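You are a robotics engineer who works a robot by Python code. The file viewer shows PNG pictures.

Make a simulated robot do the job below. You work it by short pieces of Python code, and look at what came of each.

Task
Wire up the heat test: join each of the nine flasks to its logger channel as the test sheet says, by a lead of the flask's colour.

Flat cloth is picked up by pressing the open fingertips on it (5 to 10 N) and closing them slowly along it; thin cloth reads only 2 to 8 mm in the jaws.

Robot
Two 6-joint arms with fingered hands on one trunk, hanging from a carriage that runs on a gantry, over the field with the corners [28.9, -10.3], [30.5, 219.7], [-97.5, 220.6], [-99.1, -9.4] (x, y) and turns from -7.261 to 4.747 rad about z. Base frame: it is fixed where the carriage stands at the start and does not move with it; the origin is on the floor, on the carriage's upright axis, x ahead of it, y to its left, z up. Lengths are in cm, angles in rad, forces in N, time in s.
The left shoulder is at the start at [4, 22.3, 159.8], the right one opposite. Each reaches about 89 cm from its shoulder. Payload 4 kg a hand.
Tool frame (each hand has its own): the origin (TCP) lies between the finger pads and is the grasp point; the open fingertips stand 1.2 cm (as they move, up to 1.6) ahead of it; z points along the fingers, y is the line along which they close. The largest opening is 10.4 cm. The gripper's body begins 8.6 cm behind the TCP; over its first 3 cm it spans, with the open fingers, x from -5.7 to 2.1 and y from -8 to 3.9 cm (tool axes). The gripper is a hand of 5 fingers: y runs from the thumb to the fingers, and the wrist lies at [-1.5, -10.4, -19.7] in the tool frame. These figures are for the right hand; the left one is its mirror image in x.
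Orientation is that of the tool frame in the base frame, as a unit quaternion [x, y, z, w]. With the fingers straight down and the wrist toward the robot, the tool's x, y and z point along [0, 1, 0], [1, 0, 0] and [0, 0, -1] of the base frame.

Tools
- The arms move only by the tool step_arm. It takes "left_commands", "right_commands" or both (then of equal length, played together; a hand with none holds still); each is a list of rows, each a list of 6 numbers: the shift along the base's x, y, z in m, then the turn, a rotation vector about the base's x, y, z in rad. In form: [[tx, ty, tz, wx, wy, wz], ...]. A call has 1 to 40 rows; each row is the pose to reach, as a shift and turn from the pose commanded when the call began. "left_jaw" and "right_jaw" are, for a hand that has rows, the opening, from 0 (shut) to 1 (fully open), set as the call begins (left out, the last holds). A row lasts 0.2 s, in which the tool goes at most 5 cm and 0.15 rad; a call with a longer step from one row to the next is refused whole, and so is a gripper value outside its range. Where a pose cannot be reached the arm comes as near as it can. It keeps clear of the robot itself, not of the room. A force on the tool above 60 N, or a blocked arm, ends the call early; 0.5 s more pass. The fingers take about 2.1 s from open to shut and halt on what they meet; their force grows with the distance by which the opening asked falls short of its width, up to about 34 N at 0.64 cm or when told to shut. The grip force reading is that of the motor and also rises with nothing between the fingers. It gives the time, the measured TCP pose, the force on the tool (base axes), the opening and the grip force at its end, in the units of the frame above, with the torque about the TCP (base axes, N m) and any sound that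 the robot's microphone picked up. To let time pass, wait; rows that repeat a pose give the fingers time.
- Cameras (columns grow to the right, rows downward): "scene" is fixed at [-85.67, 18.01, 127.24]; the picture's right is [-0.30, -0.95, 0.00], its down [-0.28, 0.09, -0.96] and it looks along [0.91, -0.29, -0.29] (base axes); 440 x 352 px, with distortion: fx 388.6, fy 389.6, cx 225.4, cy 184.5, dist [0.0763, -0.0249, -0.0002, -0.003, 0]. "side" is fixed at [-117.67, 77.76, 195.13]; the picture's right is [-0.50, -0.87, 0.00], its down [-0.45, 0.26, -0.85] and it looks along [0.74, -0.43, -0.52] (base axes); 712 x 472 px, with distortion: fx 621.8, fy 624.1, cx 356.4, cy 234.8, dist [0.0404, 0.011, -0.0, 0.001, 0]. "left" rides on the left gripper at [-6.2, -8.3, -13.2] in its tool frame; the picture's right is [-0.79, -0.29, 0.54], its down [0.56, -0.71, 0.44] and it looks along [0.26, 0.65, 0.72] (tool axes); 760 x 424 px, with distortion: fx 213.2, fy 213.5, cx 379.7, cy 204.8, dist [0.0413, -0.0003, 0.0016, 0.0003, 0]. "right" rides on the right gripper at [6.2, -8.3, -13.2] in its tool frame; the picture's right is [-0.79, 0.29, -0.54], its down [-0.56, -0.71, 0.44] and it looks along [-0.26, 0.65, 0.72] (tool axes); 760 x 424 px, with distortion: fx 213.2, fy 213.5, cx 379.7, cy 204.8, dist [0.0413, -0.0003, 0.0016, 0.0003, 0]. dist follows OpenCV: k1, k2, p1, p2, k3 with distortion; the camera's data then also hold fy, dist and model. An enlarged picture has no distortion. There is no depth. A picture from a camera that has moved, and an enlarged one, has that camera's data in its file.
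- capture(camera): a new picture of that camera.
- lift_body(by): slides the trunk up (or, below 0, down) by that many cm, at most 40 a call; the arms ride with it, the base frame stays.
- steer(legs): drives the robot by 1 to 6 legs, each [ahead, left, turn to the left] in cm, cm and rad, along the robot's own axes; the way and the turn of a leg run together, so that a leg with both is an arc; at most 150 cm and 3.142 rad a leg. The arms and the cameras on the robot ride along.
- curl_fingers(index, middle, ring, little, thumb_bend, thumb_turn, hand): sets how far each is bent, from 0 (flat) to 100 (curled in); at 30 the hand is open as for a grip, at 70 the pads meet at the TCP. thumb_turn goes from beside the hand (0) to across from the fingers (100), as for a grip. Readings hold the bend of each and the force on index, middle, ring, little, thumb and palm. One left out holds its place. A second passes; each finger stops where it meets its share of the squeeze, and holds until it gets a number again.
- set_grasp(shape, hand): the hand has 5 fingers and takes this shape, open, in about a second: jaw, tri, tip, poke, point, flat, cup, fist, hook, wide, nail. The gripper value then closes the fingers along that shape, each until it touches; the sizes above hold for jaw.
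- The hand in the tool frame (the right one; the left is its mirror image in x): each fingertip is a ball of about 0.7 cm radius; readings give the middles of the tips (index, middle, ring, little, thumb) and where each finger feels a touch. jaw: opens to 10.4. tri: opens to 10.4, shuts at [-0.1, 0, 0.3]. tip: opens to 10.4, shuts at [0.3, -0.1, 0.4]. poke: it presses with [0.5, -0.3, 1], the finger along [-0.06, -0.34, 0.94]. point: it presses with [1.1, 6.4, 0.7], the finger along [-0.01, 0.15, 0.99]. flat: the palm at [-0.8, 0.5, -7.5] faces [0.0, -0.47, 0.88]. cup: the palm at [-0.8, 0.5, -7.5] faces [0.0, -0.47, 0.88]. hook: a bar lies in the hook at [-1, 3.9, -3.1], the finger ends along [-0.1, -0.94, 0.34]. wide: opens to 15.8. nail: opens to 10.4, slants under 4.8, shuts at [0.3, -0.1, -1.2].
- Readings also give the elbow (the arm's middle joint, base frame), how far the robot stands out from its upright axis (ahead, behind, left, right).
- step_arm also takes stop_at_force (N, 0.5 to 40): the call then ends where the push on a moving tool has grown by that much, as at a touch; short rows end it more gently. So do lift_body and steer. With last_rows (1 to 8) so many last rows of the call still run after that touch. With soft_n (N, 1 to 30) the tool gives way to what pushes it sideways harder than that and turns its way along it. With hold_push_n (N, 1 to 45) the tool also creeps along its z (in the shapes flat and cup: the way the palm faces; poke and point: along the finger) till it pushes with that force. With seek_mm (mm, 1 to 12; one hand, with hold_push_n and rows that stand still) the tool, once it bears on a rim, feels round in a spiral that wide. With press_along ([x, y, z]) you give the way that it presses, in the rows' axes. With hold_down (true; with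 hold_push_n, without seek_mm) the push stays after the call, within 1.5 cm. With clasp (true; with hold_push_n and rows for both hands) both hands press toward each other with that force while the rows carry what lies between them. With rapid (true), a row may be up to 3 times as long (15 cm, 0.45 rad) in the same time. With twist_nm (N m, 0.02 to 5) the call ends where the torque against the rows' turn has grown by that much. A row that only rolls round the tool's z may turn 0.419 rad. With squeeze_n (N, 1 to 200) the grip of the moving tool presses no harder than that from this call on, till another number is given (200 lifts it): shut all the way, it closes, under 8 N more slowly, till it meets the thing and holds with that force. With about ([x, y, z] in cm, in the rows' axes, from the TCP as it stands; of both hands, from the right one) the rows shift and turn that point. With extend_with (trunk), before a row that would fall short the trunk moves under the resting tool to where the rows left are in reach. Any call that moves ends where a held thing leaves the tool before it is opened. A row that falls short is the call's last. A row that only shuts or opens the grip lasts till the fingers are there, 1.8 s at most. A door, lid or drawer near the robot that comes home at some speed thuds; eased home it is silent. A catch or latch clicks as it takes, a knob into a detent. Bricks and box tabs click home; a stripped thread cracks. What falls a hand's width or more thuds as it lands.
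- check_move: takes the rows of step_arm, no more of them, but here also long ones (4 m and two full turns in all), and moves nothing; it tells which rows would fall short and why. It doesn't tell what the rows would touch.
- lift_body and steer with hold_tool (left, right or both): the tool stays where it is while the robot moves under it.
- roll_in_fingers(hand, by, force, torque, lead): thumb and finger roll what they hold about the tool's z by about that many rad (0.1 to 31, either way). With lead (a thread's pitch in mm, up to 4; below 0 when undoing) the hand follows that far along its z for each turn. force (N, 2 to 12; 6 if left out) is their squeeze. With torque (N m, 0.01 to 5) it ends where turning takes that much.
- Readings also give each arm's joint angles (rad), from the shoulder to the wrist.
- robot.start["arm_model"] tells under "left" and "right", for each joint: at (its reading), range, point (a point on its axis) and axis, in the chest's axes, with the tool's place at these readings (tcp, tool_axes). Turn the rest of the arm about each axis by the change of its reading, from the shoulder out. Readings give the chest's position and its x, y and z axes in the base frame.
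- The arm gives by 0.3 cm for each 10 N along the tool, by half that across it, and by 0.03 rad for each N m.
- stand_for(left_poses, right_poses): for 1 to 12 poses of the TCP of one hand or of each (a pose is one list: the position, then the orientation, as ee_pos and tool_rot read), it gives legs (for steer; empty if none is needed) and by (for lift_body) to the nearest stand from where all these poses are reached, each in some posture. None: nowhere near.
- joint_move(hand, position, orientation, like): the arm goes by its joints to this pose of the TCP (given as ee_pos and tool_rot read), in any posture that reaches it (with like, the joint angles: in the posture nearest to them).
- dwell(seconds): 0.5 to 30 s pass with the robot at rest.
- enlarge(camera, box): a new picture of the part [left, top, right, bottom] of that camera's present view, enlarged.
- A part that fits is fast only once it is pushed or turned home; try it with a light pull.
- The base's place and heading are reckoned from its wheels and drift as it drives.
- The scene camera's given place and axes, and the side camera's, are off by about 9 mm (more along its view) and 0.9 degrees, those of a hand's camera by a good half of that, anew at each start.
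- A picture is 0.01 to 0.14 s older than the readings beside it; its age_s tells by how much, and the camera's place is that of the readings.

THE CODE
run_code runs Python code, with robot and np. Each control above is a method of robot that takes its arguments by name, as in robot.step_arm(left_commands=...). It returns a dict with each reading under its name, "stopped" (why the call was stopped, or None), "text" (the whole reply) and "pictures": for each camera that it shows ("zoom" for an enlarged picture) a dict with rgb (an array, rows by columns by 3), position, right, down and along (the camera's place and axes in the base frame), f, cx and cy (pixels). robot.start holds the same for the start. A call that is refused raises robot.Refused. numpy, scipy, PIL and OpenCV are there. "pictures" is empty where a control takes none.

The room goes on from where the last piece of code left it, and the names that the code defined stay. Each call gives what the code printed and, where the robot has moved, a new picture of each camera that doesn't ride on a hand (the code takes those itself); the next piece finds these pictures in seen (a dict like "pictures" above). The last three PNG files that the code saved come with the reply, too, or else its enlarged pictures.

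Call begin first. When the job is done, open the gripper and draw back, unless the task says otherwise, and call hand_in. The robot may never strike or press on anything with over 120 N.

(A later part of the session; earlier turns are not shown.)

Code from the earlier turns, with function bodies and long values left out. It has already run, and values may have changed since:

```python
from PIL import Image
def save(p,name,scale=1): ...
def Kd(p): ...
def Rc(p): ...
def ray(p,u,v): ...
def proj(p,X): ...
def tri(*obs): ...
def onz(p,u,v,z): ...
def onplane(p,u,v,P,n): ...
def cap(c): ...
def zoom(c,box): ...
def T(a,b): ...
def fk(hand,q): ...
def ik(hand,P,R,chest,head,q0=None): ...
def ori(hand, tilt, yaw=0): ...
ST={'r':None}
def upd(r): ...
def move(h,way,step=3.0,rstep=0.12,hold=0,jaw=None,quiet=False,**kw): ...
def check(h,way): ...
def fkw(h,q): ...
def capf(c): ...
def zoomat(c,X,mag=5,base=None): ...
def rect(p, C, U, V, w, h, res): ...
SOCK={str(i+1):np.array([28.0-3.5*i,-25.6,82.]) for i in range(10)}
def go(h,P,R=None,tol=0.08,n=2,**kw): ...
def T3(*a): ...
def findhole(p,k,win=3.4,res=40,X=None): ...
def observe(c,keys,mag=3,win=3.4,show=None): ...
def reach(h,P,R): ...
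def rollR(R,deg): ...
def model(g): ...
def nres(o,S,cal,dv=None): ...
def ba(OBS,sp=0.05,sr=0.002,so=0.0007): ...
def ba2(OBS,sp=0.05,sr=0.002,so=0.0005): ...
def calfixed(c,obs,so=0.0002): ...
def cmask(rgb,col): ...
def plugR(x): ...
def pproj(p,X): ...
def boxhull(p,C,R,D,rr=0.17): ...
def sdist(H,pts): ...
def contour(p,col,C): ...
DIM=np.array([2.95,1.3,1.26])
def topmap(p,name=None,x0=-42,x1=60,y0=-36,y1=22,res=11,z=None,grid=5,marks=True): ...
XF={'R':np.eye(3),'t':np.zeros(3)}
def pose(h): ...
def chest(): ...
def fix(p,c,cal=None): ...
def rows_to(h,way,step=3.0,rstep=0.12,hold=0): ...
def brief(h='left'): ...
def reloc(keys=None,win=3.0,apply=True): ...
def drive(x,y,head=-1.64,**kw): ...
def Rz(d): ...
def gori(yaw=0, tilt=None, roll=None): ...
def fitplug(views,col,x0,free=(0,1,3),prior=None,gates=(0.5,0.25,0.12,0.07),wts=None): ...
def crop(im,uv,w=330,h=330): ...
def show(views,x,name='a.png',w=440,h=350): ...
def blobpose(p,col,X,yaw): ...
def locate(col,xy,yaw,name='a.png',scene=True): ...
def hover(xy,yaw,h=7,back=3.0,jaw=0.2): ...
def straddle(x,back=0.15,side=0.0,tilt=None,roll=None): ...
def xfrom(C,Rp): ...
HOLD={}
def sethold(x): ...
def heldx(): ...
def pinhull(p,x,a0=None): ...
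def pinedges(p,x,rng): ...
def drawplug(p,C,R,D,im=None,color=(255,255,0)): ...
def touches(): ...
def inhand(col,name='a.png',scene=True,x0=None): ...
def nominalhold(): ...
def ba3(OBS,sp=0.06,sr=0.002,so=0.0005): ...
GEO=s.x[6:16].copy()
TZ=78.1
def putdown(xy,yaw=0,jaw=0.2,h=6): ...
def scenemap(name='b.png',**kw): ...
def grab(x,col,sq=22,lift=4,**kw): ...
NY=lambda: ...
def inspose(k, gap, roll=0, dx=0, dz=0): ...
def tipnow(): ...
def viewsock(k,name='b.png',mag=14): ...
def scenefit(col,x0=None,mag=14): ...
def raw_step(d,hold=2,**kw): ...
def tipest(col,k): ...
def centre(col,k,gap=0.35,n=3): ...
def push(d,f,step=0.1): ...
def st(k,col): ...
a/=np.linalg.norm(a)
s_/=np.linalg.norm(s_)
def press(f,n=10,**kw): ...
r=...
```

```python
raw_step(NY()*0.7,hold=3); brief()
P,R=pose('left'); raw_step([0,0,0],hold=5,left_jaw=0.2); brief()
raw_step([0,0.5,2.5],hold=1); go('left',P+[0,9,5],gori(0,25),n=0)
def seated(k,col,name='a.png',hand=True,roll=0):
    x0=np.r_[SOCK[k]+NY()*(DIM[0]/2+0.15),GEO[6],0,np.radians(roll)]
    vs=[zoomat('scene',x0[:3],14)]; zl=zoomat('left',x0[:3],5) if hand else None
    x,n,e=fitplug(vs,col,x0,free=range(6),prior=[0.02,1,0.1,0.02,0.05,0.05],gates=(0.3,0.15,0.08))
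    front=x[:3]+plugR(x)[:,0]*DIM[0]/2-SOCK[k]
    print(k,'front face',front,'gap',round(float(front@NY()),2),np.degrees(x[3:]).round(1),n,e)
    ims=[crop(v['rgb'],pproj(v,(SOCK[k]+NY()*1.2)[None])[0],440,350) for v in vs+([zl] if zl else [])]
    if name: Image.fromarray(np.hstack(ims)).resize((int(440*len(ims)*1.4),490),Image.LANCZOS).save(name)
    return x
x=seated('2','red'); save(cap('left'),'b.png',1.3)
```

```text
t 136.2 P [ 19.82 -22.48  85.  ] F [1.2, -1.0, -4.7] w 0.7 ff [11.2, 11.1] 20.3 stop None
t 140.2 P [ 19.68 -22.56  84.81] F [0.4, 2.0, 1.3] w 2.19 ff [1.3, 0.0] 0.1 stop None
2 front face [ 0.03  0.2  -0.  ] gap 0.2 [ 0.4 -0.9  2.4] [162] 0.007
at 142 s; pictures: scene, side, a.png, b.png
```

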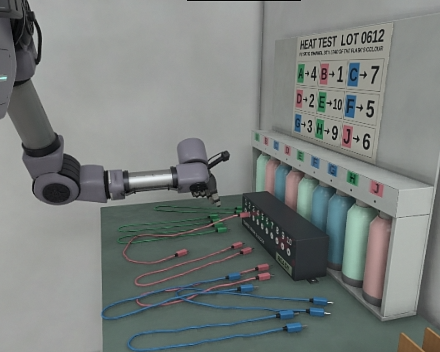

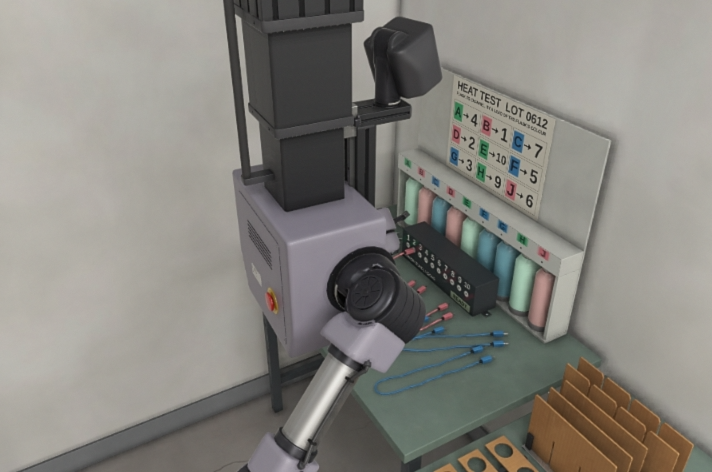

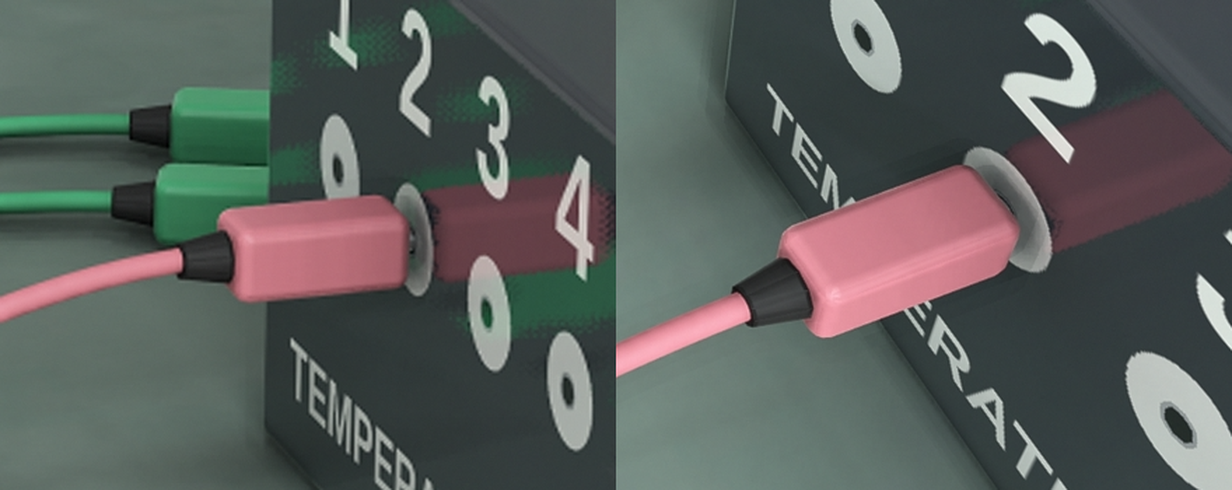

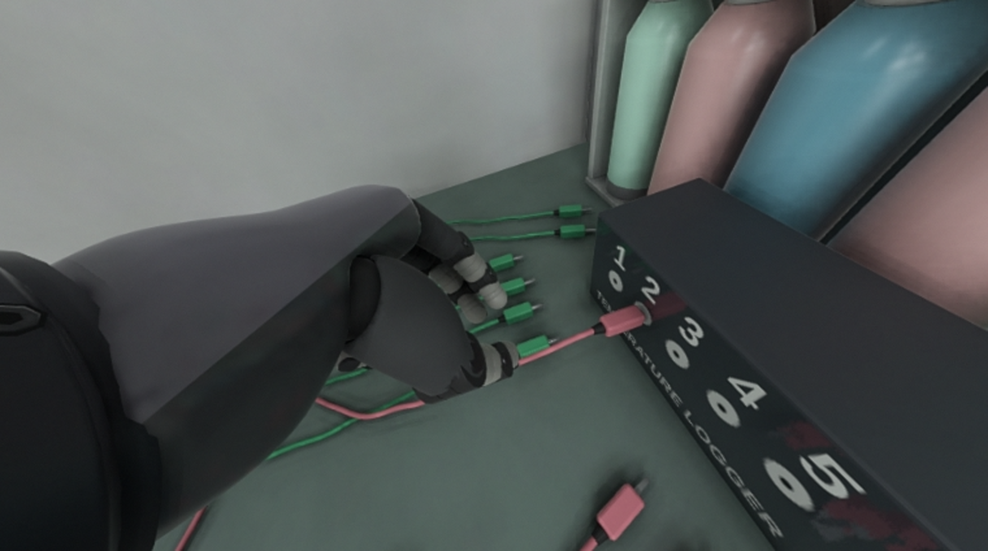

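```python
def regrip(x,back=0.4,tilt=10,roll=-3,dz=0.5,sq=26,jaw=0.19,side=0.03):
    yaw=np.degrees(GEO[6]); R=gori(yaw,tilt,roll); P=x[:3]+Rz(yaw)@np.array([side,back,dz])
    go('left',P+[0,1.0,3.0],R,n=0,jaw=jaw); go('left',P+[0,0.3,1.6],R,n=1)
    r=move('left',[(P,R)],step=0.2,hold=1,stop_at_force=3)
    if r['stopped']: return False
    sethold(x); r=raw_step([0,0,0],hold=5,left_jaw=0,squeeze_n=sq); brief(); print(r.get('left_touch'),HOLD['C']); return True
def sounds(): return [l for l in ST['r']['text'].split('\n') if any(w in l for w in('sound','click','hear','thud','crack'))]
if regrip(x):
    for f in [6,10,14]:
        r=press(f,n=10,soft_n=1.5); print(f,pose('left')[0],r['left_force'],r['left_finger forces'],r.get('left_touch'),sounds()); x=seated('2','red',name='a%d.png'%f,hand=False)
```

```text
t 147.0 P [ 19.71 -22.1   84.66] F [0.9, -0.1, -0.1] w 2.06 ff [0.0, 0.1] 0.1 stop None
t 149.2 P [ 19.69 -22.1   84.64] F [-0.6, -1.3, -1.0] w 0.69 ff [12.5, 12.5] 25.2 stop None
[[-0.78, 0.69, 0.44], [1.05, 0.58, 0.45], None, None, [-0.04, -0.65, 0.28]] [-0.27  0.1   0.47]
6 [ 19.9  -22.17  84.56] [-1.0, 5.5, 1.5] [12.7, 12.6, 0.0, 0.0, 26.0, 0.0] [[-0.61, 0.54, 0.24], [1.02, 0.64, 0.35], None, None, [0.12, -0.57, 0.27]] []
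2 front face [ 0.01  0.21 -0.04] gap 0.21 [-0.3  0.9 -1.5] [185] 0.01
10 [ 19.86 -22.38  84.56] [0.7, 7.2, 0.1] [13.1, 12.9, 0.0, 0.1, 25.6, 0.0] [[-0.65, 0.61, 0.32], [1.03, 0.71, 0.35], None, None, [0.18, -0.62, 0.21]] ['heard: snap']
2 front face [ 0.    0.12 -0.02] gap 0.12 [-0.4  0.3 -0.7] [184] 0.009
14 [ 19.98 -22.5   84.44] [0.0, 13.3, 1.6] [13.0, 12.7, 0.0, 0.0, 25.8, 0.0] [[-0.59, 0.59, 0.36], [0.99, 0.58, 0.34], None, None, [0.22, -0.68, 0.2]] []
2 front face [-0.04 -0.01  0.01] gap -0.01 [-2.   0.7 -0.4] [186] 0.008
at 156 s; pictures: scene, side, a6.png, a10.png, a14.png
```

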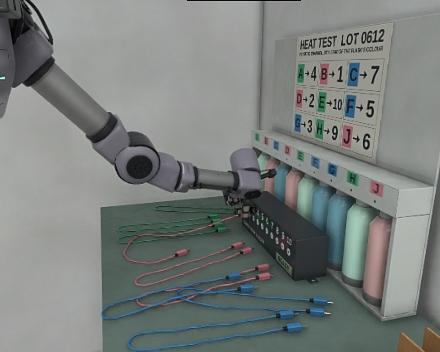

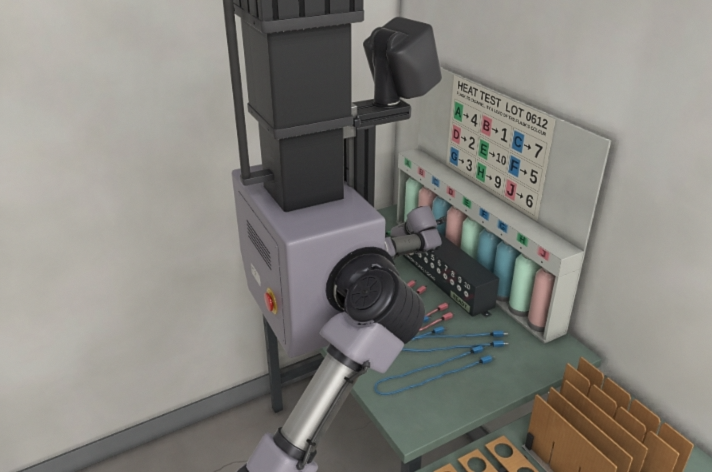

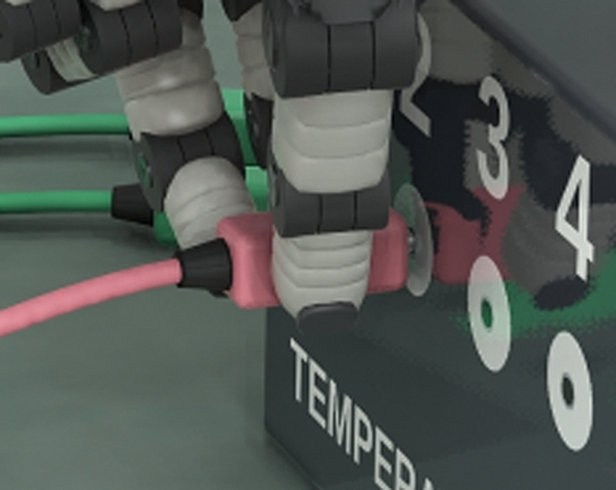

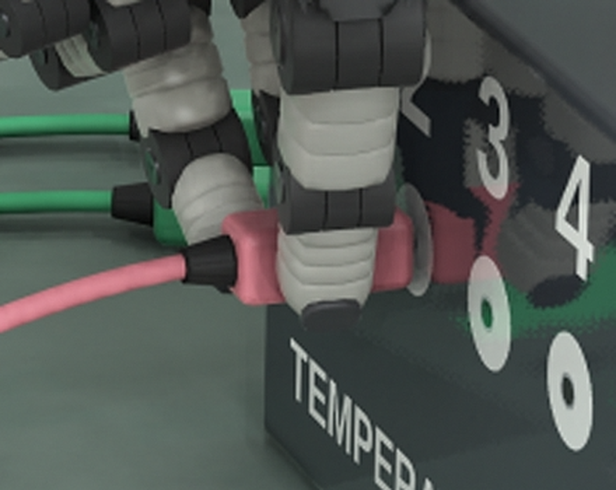

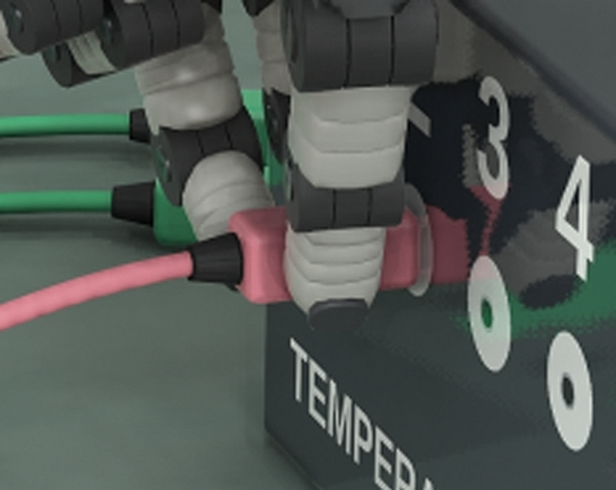

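```python
def unload(n=4):
    for i in range(n):
        F=XF['R']@np.array(ST['r'].get('left_mean force',ST['r']['left_force']) if i else ST['r']['left_force'])
        if np.linalg.norm(F)<1.5: break
        raw_step([0.03*F[0],0.045*F[1],0.03*F[2]-0.012*F[1]],hold=3); print('  unload',F,'->',ST['r'].get('left_mean force'))
unload()
r=upd(robot.step_arm(left_commands=[[0,0.0006*i,0,0,0,0] for i in range(1,8)],stop_at_force=3.5)); brief(); print(sounds())
x=seated('2','red',hand=False)
unload()
raw_step([0,0,0],hold=5,left_jaw=0.19); brief(); P,R=pose('left')
raw_step([0,0.3,2.0],hold=1); go('left',P+[0,9,5],gori(0,25),n=0)
x=seated('2','red')
```

```text
unload [ 0.01 13.3   1.6 ] -> [1.4, 4.53, -0.7]
  unload [ 1.4   4.53 -0.7 ] -> [2.01, 1.29, -2.11]
  unload [ 2.01  1.29 -2.11] -> [1.53, 1.55, 0.31]
  unload [1.53 1.55 0.31] -> [0.61, 0.4, 1.07]
t 161.2 P [ 19.73 -22.42  84.62] F [0.3, -1.2, 1.0] w 0.65 ff [12.6, 12.9] 25.0 stop stopped in row 4 (left hand): the force on the tool changed by as much as was asked; the commanded pose now lies on the row's line, as far along as the tool got
[]
2 front face [-0.   -0.01 -0.01] gap -0.01 [-0.7  0.3 -1.4] [185] 0.007
  unload [ 0.3 -1.2  1. ] -> [0.23, -1.99, -0.06]
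  unload [ 0.23 -1.99 -0.06] -> [0.63, 0.73, 0.26]
t 166.2 P [ 19.76 -22.43  84.72] F [0.2, -1.0, 0.7] w 1.88 ff [0.0, 0.0] 0.0 stop None
2 front face [ 0.01 -0.02 -0.  ] gap -0.02 [-0.4 -0.4  0.7] [162] 0.008
at 168 s; pictures: scene, side, a.png
```

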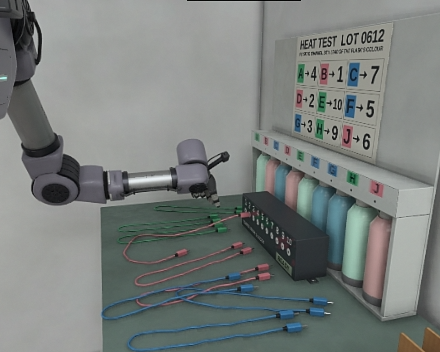

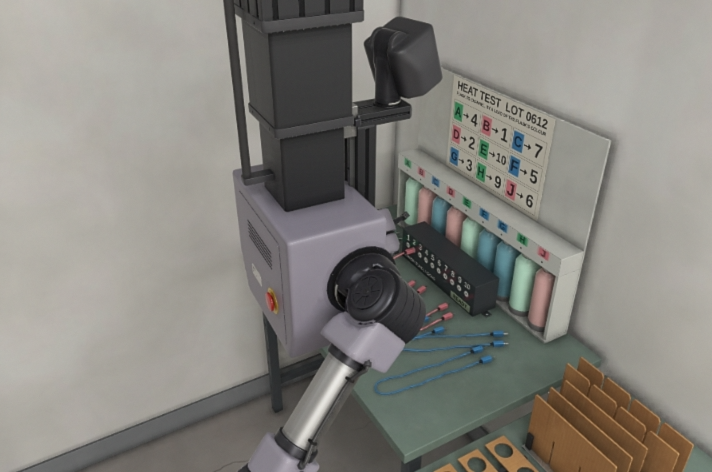

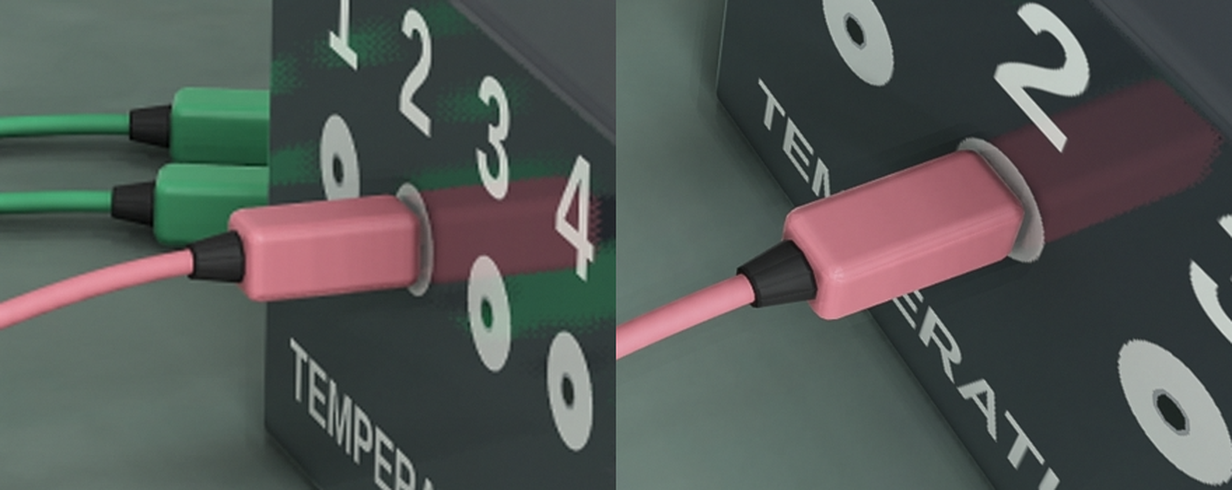

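```python
def overview(P=(14,12,104),yaw=-35,name='a.png',**kw):
    go('left',P,gori(yaw,15),n=0); b=capf('left'); topmap(b,name,**kw); return b
print(reach('left',[10,0,100],gori(-30,15)))
go('left',[12,0,100],gori(-30,15),n=0)
b=capf('left'); save(b,'b.png',1.3)
scenemap('a.png',y1=30)
save(zoom('scene',[90,185,340,352]),'c.png',2.3)
```

```text
(array([-0.54,  0.86,  0.  ,  2.4 , -0.02, -1.5 ,  1.79]), np.float64(0.0), np.float64(0.11))
at 170 s; pictures: scene, side, b.png, a.png, c.png
```

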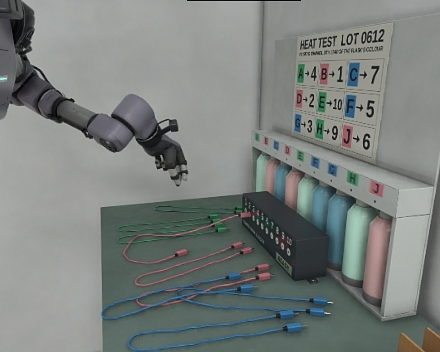

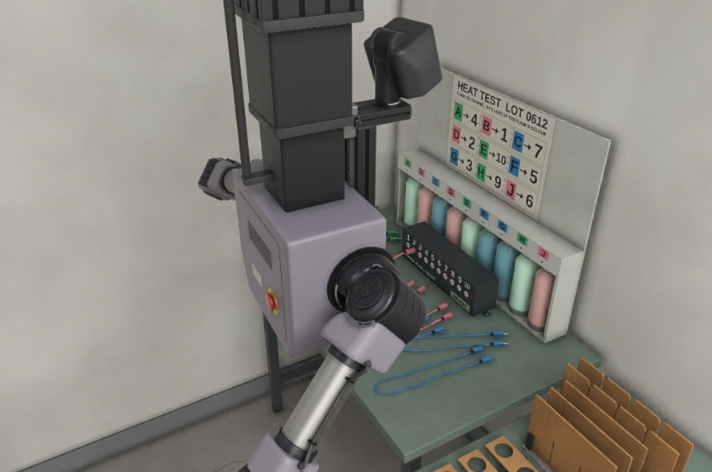

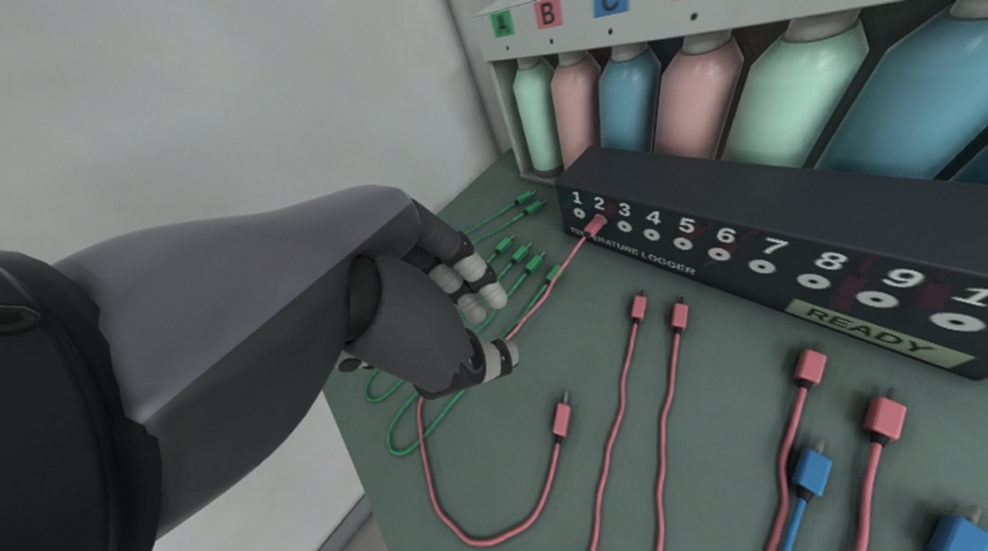

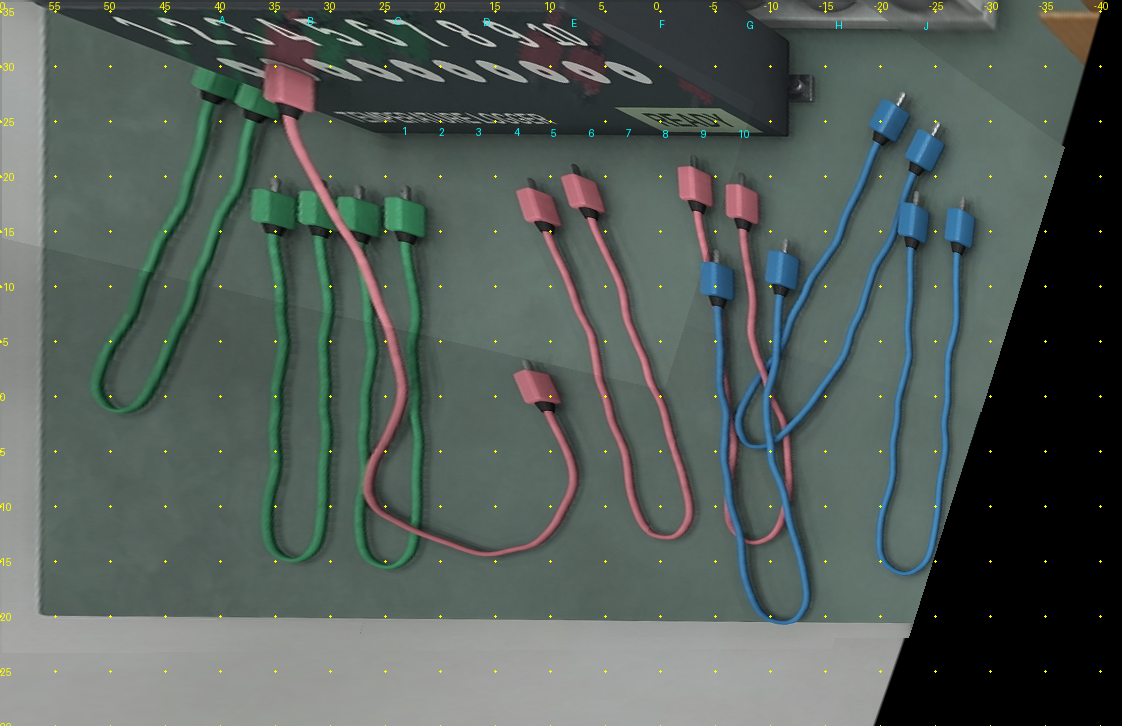

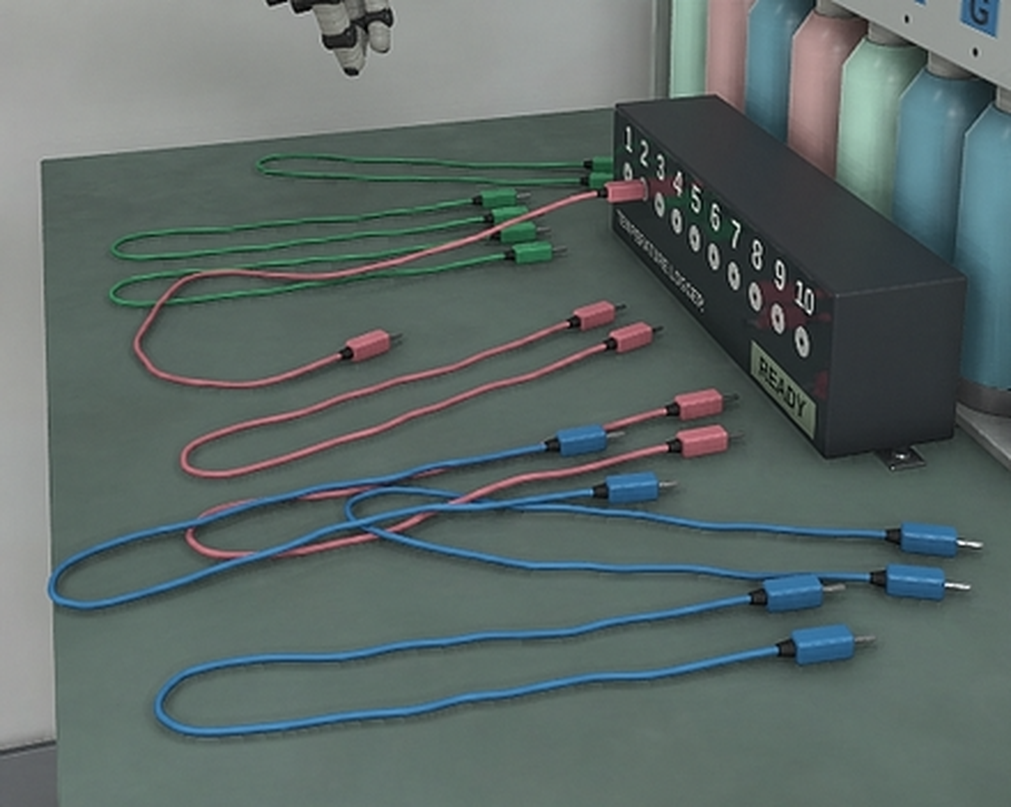

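```python
def grab(x,col,sq=26,lift=4,app=(0,0,0),**kw):
    yaw=np.degrees(x[3]); R=gori(yaw,kw.get('tilt'),kw.get('roll')); P=x[:3]+Rz(yaw)@np.array([0.03+kw.get('side',0),kw.get('back',0.35),0])
    if np.any(app): go('left',np.array([P[0],P[1],TZ+4.2])+app,R,n=0)
    go('left',[P[0],P[1],TZ+3.6],R,n=1,tol=0.3); go('left',[P[0],P[1],TZ+2.9],R,tol=0.12,n=1)
    # second look from just above the plug
    z=zoomat('left',x[:3],5); x2,n,e=fitplug([z],col,x,gates=(0.3,0.15,0.08))
    if n[0]>60 and np.linalg.norm(x2[:2]-x[:2])<0.5 and abs(x2[3]-x[3])<0.08: x=x2; P=x[:3]+Rz(yaw)@np.array([0.03+kw.get('side',0),kw.get('back',0.35),0])
    else: print('second look differs',x2,n,e)
    r=upd(robot.step_arm(left_commands=rows_to('left',[([P[0],P[1],TZ+2.4],R),([P[0],P[1],TZ+0.7],R)],0.15),stop_at_force=2.0))
    Pn,Rn=pose('left'); print('touch at',Pn,'aim',P[:2],r['left_force'],r.get('left_touch'))
    if Pn[2]>TZ+kw.get('zmax',1.6): print('STOPPED HIGH'); return False
    sethold(x); HOLD['C'][1]=-0.05; HOLD['C'][2]=np.clip(HOLD['C'][2],0.45,0.65)
    raw_step([0,0,0.03],hold=6,left_jaw=0,squeeze_n=sq)
    r=move('left',[(Pn+[0,0,lift],Rn)],step=0.8); print(r.get('left_touch'),HOLD['C'])
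    return 0.5<r['left_width']<1.2 and len(touches())==3
print(reach('left',[40,0,79.3],gori(10)))
hover((23.2,-16.2),3,h=9,back=3.5,jaw=0.19)
x=locate('green',(23.2,-16.2),3); save(cap('left'),'b.png',1.3)
```

```text
(array([ 0.05,  0.69,  0.  ,  0.97, -0.01, -1.08,  1.79]), np.float64(0.0), np.float64(0.93))
q [0.264, 0.419, 0.0, 1.265, -0.298, -1.473, 1.644]
 2-view [ 23.09 -16.23  78.67] [-0.49 -0.17  9.3 ] [166, 163] 0.011
plug [ 23.11 -16.23  78.73] -0.7 [236] 0.011
at 175 s; pictures: scene, side, a.png, b.png
```

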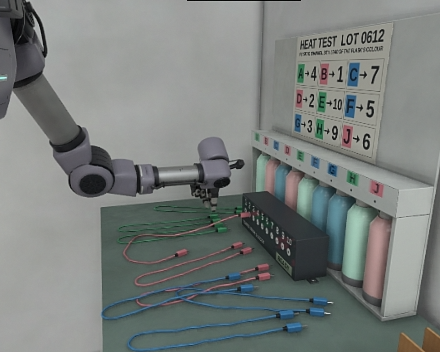

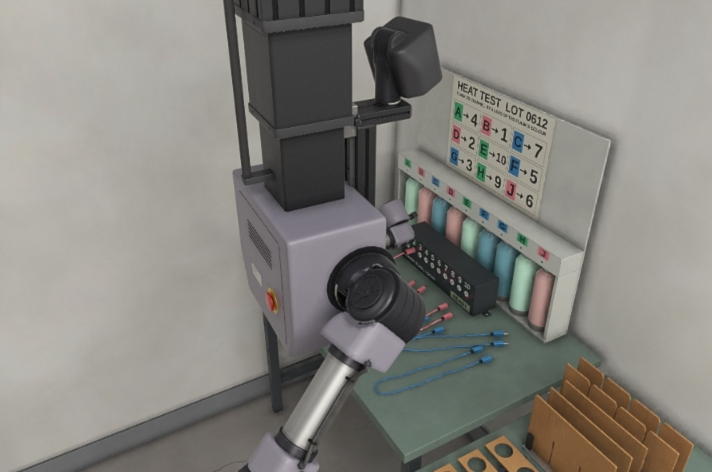

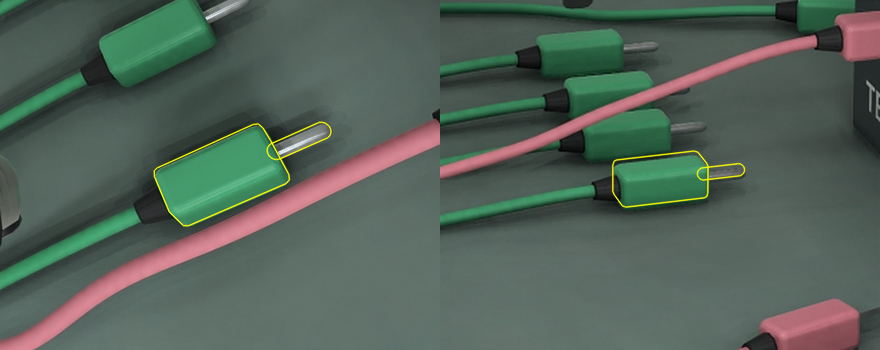

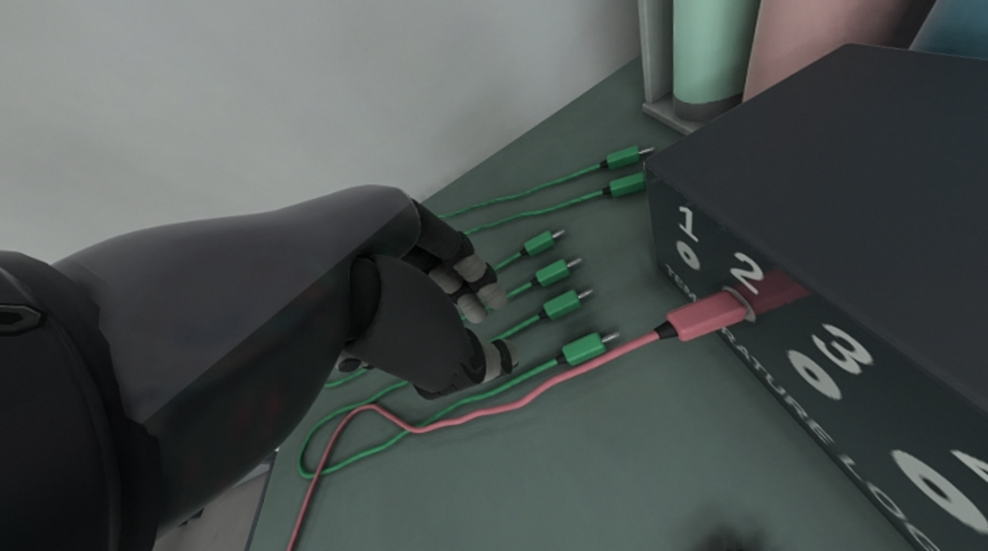

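```python
go('left',[25.5,-15,86],gori(0),n=0)
ok=grab(x,'green',app=(1.0,0,0),roll=-2,lift=3); print(ok)
if ok:
    go('left',[29,-12,87],gori(5),n=0,step=1.5); go('left',[36,-6,86],gori(12),n=0,step=1.5); brief()
save(zoom('scene',[90,170,270,300]),'c.png',2.3); save(cap('left'),'b.png',1.3)
```

```text
touch at [ 23.18 -15.7   79.53] aim [ 23.   -15.66] [0.2, 0.5, 0.6] [None, [1.1, 3.21, 0.25], None, None, None]
t 184.5 P [ 23.19 -15.75  82.32] F [1.0, 1.0, -0.4] w 0.53 ff [13.1, 13.0] 26.0 stop None
[[-0.75, 0.82, 0.39], [0.95, 0.74, 0.41], None, None, [0.2, -0.52, 0.27]] [-0.23 -0.05  0.65]
True
t 188.1 P [36.06 -6.02 85.73] F [-0.1, 0.1, 0.3] w 0.53 ff [13.1, 12.8] 25.9 stop None
at 188 s; pictures: scene, side, c.png, b.png
```

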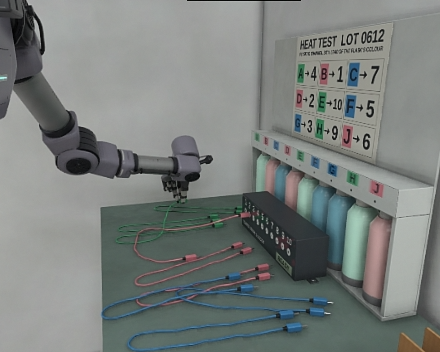

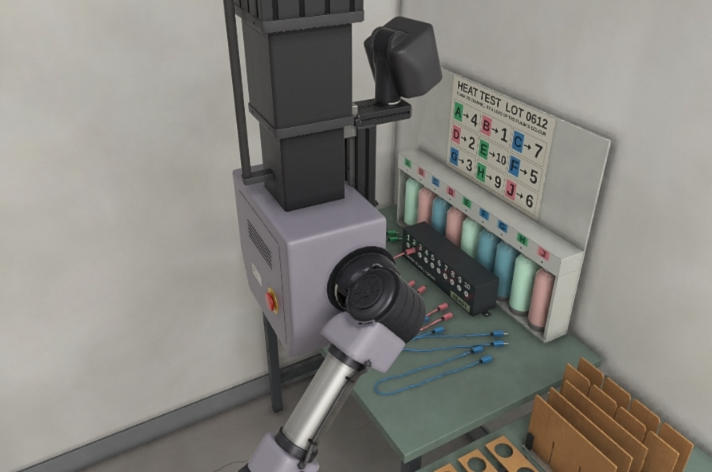

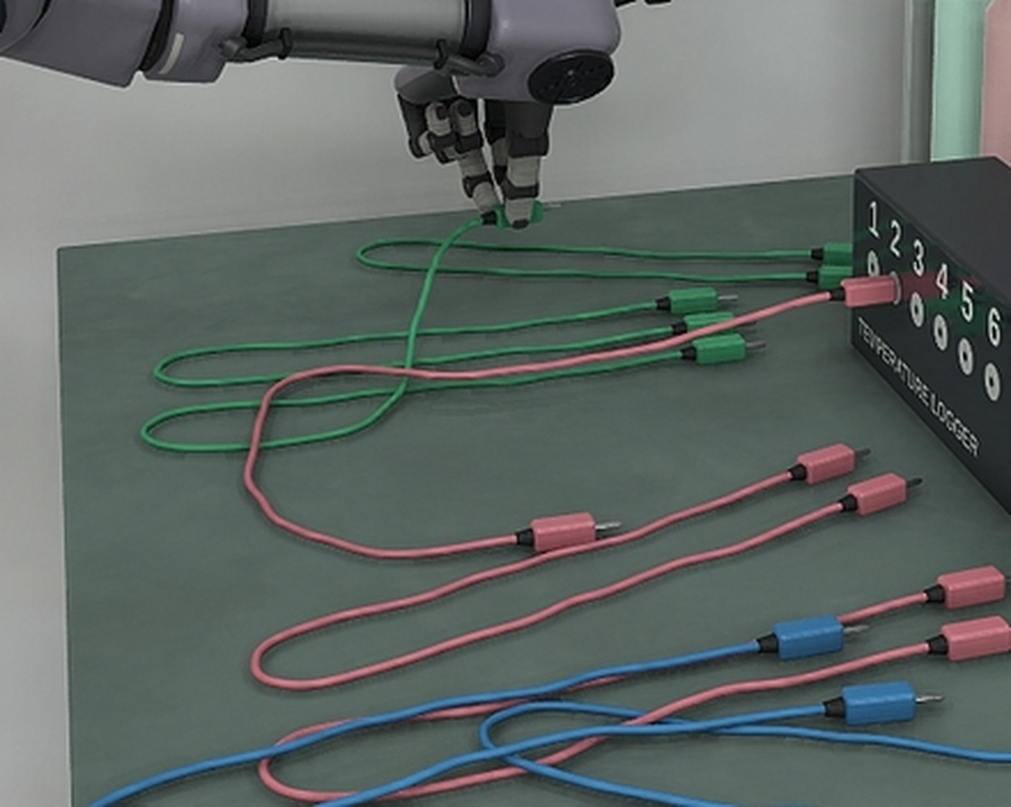

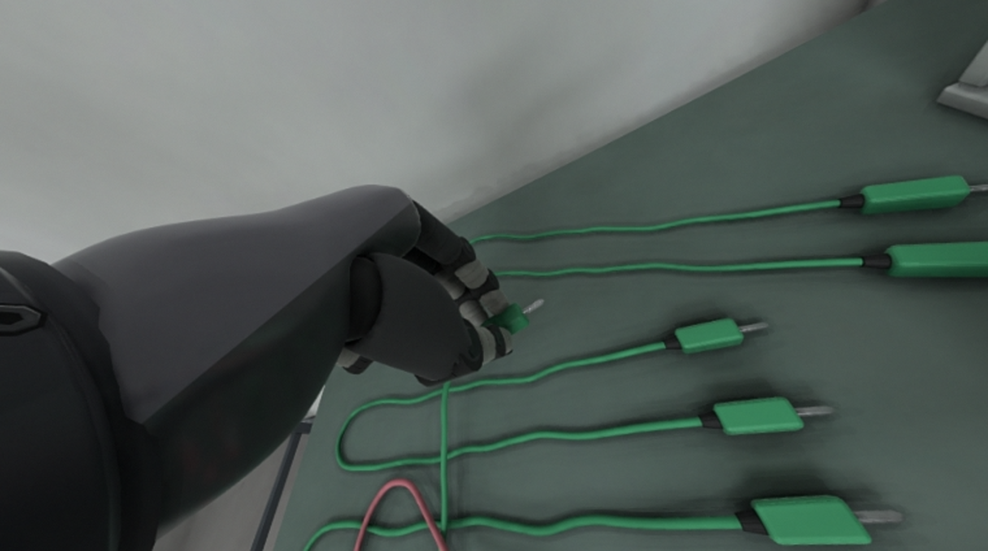

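```python
putdown((39.5,0),yaw=25,jaw=0.19)
go('left',[30,-2,92],gori(15),n=0); go('left',[12,-11,90],gori(17),n=0)
hover((10.9,-17.2),17,h=8)
x=locate('red',(10.9,-17.2),17)
save(zoom('scene',[90,170,270,300]),'c.png',2.3)
```

```text
down at [39.56  0.03 79.38] [0.3, 0.1, 0.6]
t 196.4 P [39.46  0.03 85.4 ] F [-0.1, 0.6, -0.9] w 1.89 ff [0.0, 0.1] 0.0 stop None
q [0.393, 0.122, 0.0, 1.164, -0.581, -1.686, 1.88]
 2-view [ 10.78 -16.97  78.67] [17.32  0.37 -1.84] [159, 231] 0.01
plug [ 10.76 -16.96  78.73] 17.4 [159] 0.008
at 201 s; pictures: scene, side, a.png, c.png
```

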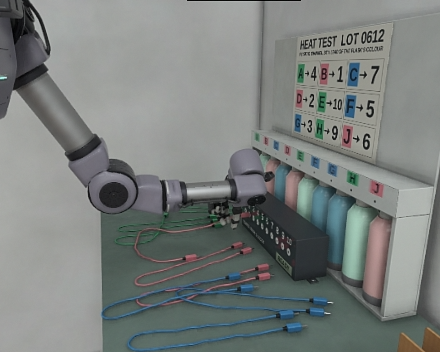

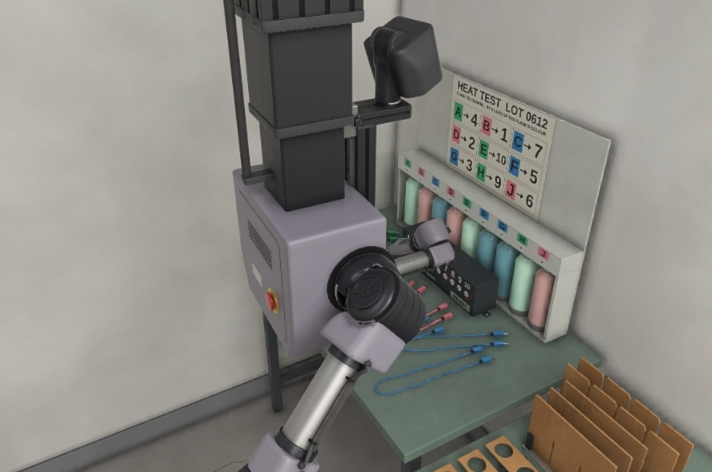

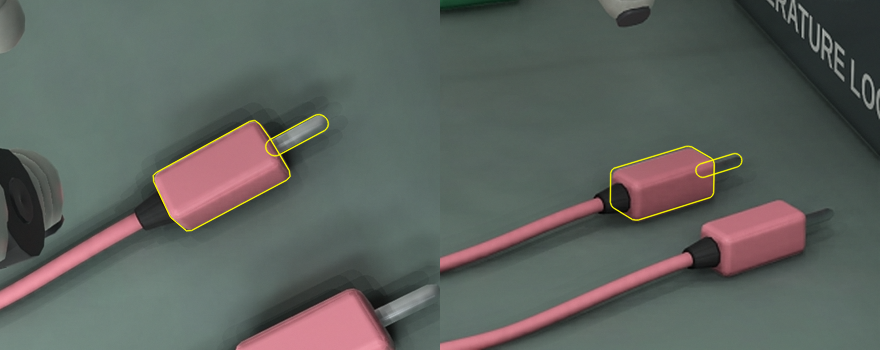

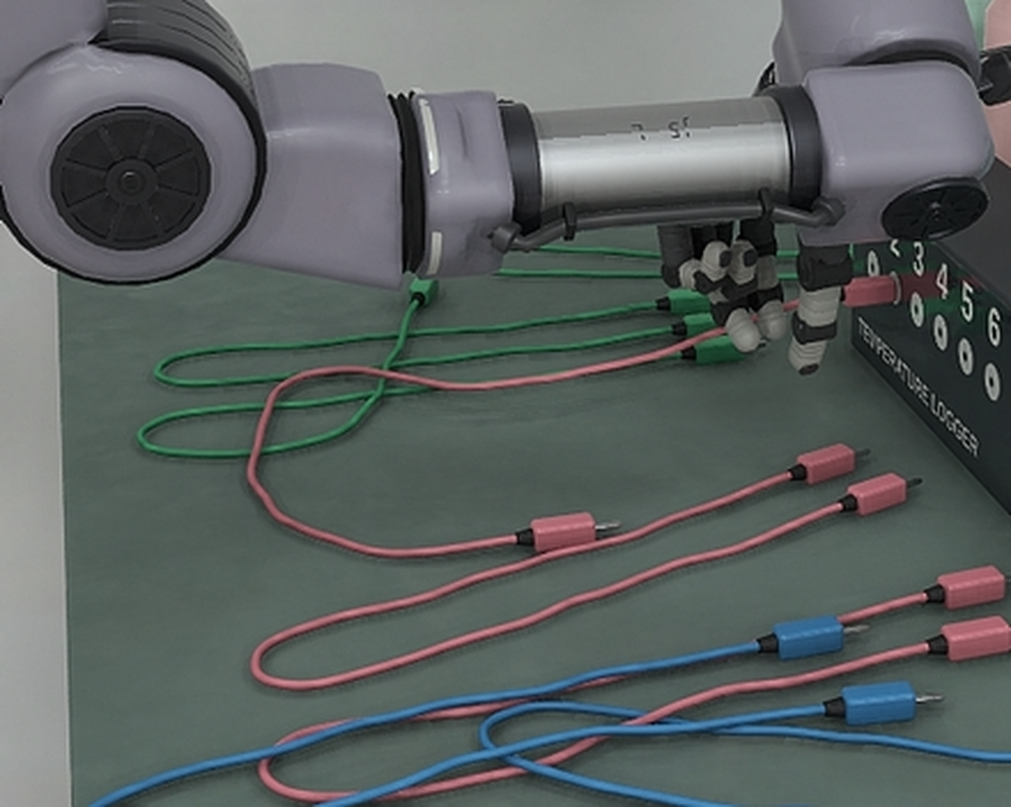

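```python
def prep(k,col,roll=0,via=None,rk=None):
    P,R=inspose(k,6,roll)
    for v in (via or []): go('left',v,R,n=0,step=1.5)
    go('left',P,R,n=0,step=1.5); brief()
    reloc(rk); x=inhand(col); return x
ok=grab(x,'red',lift=5); print(ok)
if ok:
    x=prep('1','red',via=[[12,-15,89],[23,-15,89]],rk=['1','3','4','5'])
save(zoom('scene',[90,170,270,300]),'c.png',2.3)
```

```text
touch at [ 10.74 -16.47  79.25] aim [ 10.71 -16.57] [-0.2, 0.1, 0.1] [None, None, None, None, [0.6, -2.08, 1.26]]
t 210.5 P [ 10.87 -16.36  84.38] F [-0.1, 0.1, -0.3] w 0.64 ff [13.7, 12.4] 26.3 stop None
[[-0.58, 0.63, 0.45], [0.99, 0.61, 0.24], None, None, [-0.03, -0.71, 0.36]] [-0.37 -0.05  0.56]
True
t 214.7 P [ 23.36 -15.    84.58] F [0.6, 0.3, -0.5] w 0.64 ff [14.1, 11.6] 25.6 stop None
reloc 3 [-0.12 -0.08  0.  ] [ 0. -0. -0.] rms 0.12
held C [-0.35 -0.02  0.6 ] tip [-3.18  0.24  1.02] ypr [ 3.7 -2.2 -0.8] scene off [ 0.04 -0.01 -0.02] [89, 79, 29, 14] 0.015
at 215 s; pictures: scene, side, a.png, c.png
```

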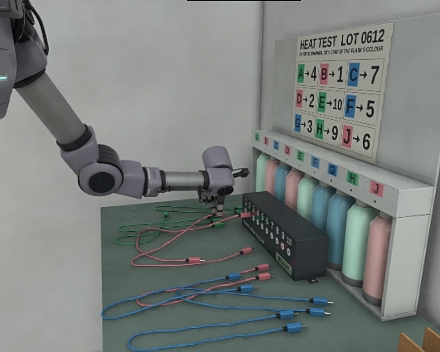

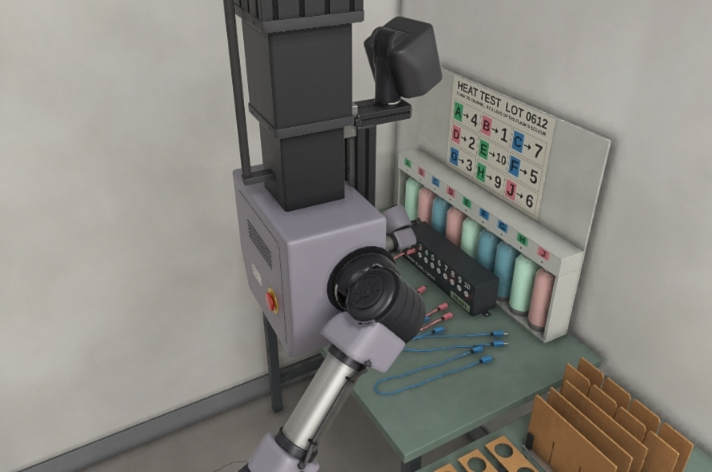

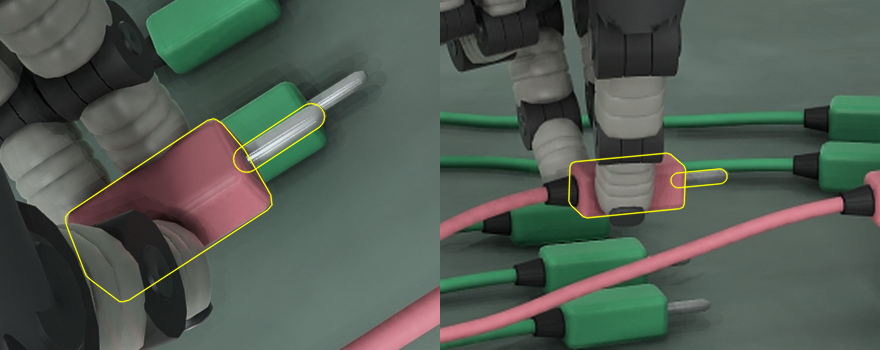

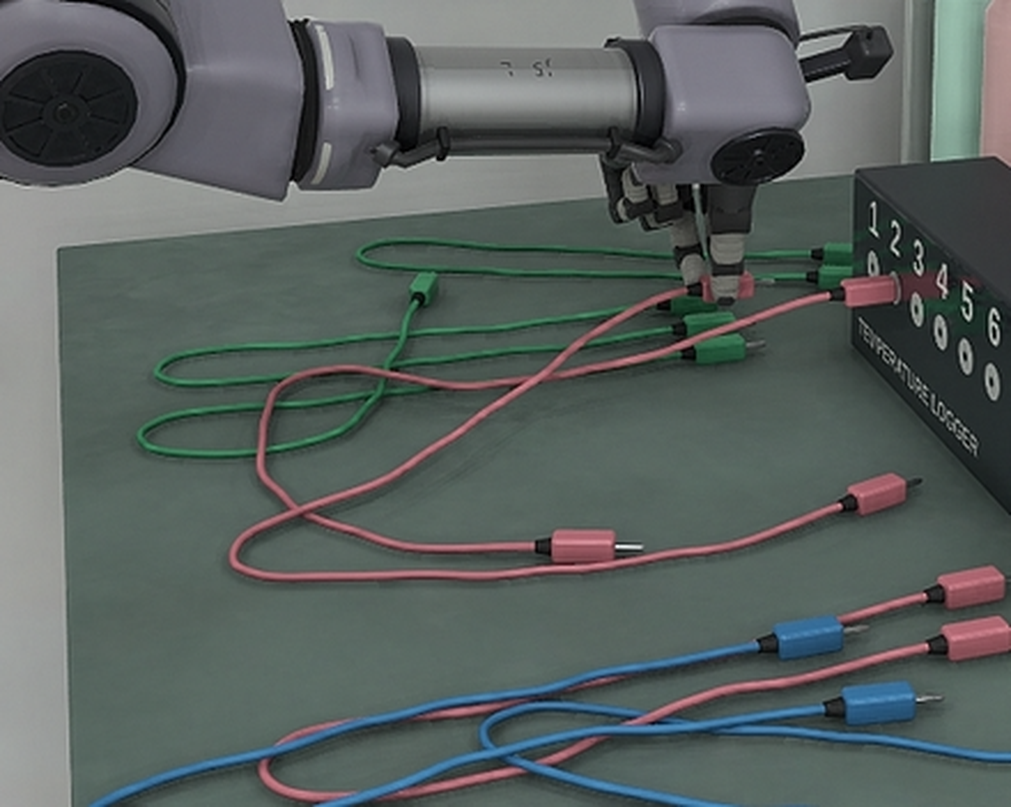

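```python
BIAS=np.array([0,0,0.06])
def start(k,col,roll=0,usescene=True):
    go('left',*inspose(k,2.0,roll),n=1,tol=0.25,step=1.5); go('left',*inspose(k,0.55,roll),n=0,step=0.5,hold=1)
    if usescene: centre(col,k,gap=0.45)
    else: go('left',*inspose(k,0.45,roll),n=1,tol=0.12,hold=1)
    r=push(1.2,3.5); t=tipnow()-SOCK[k]; ts=tipest(col,k)[0] if usescene else t
    print('started: tip',t,ts,'F',r['left_force'],'stop' if r['stopped'] else '')
    return (t[1]+ts[1])/2<-0.3
def home(k,col,roll=0,f=14,tries=3):
    snapped=False
    for i in range(tries):
        r=press(f,n=14,soft_n=1.5); snapped|=any('snap' in s for s in sounds())
        print(' press',tipnow()-SOCK[k],r['left_force'],r['left_finger forces'][:2],sounds(),r['stopped'])
        if snapped and r['left_force'][1]>f-2.5: break
    return snapped
def release(jaw=0.17,side=0.0,away=(0,9,5),tilt=25):
    unload(3)
    r=upd(robot.step_arm(left_commands=[[0,0.0006*i,0,0,0,0] for i in range(1,7)],stop_at_force=3.0)); print(' light pull',r['left_force'],bool(r['stopped']),sounds())
    unload(2)
    raw_step([side,0,0],hold=5,left_jaw=jaw); brief(); P,R=pose('left')
    r=move('left',[(P+[0,0.3,2.2],R)],step=0.4,stop_at_force=6,quiet=True)
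    if not r['stopped']: go('left',P+np.array(away),gori(0,tilt),n=0,step=1.5)
if start('1','red'):
    sn=home('1','red'); x=seated('1','red',hand=False)
else: viewsock('1')
```

```text
tip-socket [-0.13  0.72 -0.  ] scene-read [-0.08 -0.01]
 tip-socket [ 0.18  0.56 -0.07] scene-read [-0.02 -0.1 ]
 tip-socket [-0.04  0.5   0.09] scene-read [-0.08 -0.03]
started: tip [ 0.06 -0.62 -0.  ] [ 0.12 -0.47 -0.  ] F [1.1, 1.4, -0.6] stop
 press [ 0.13 -1.08  0.06] [-0.2, 12.6, 1.2] [13.0, 12.4] [] None
 press [ 0.2  -1.08 -0.09] [-0.1, 14.3, 2.6] [12.6, 12.4] [] None
 press [ 0.17 -1.12 -0.05] [0.4, 13.4, 0.9] [12.7, 12.4] [] None
1 front face [-0.43  0.59  0.18] gap 0.59 [-17.8   5.   -1.9] [183] 0.018
at 230 s; pictures: scene, side, a.png
```

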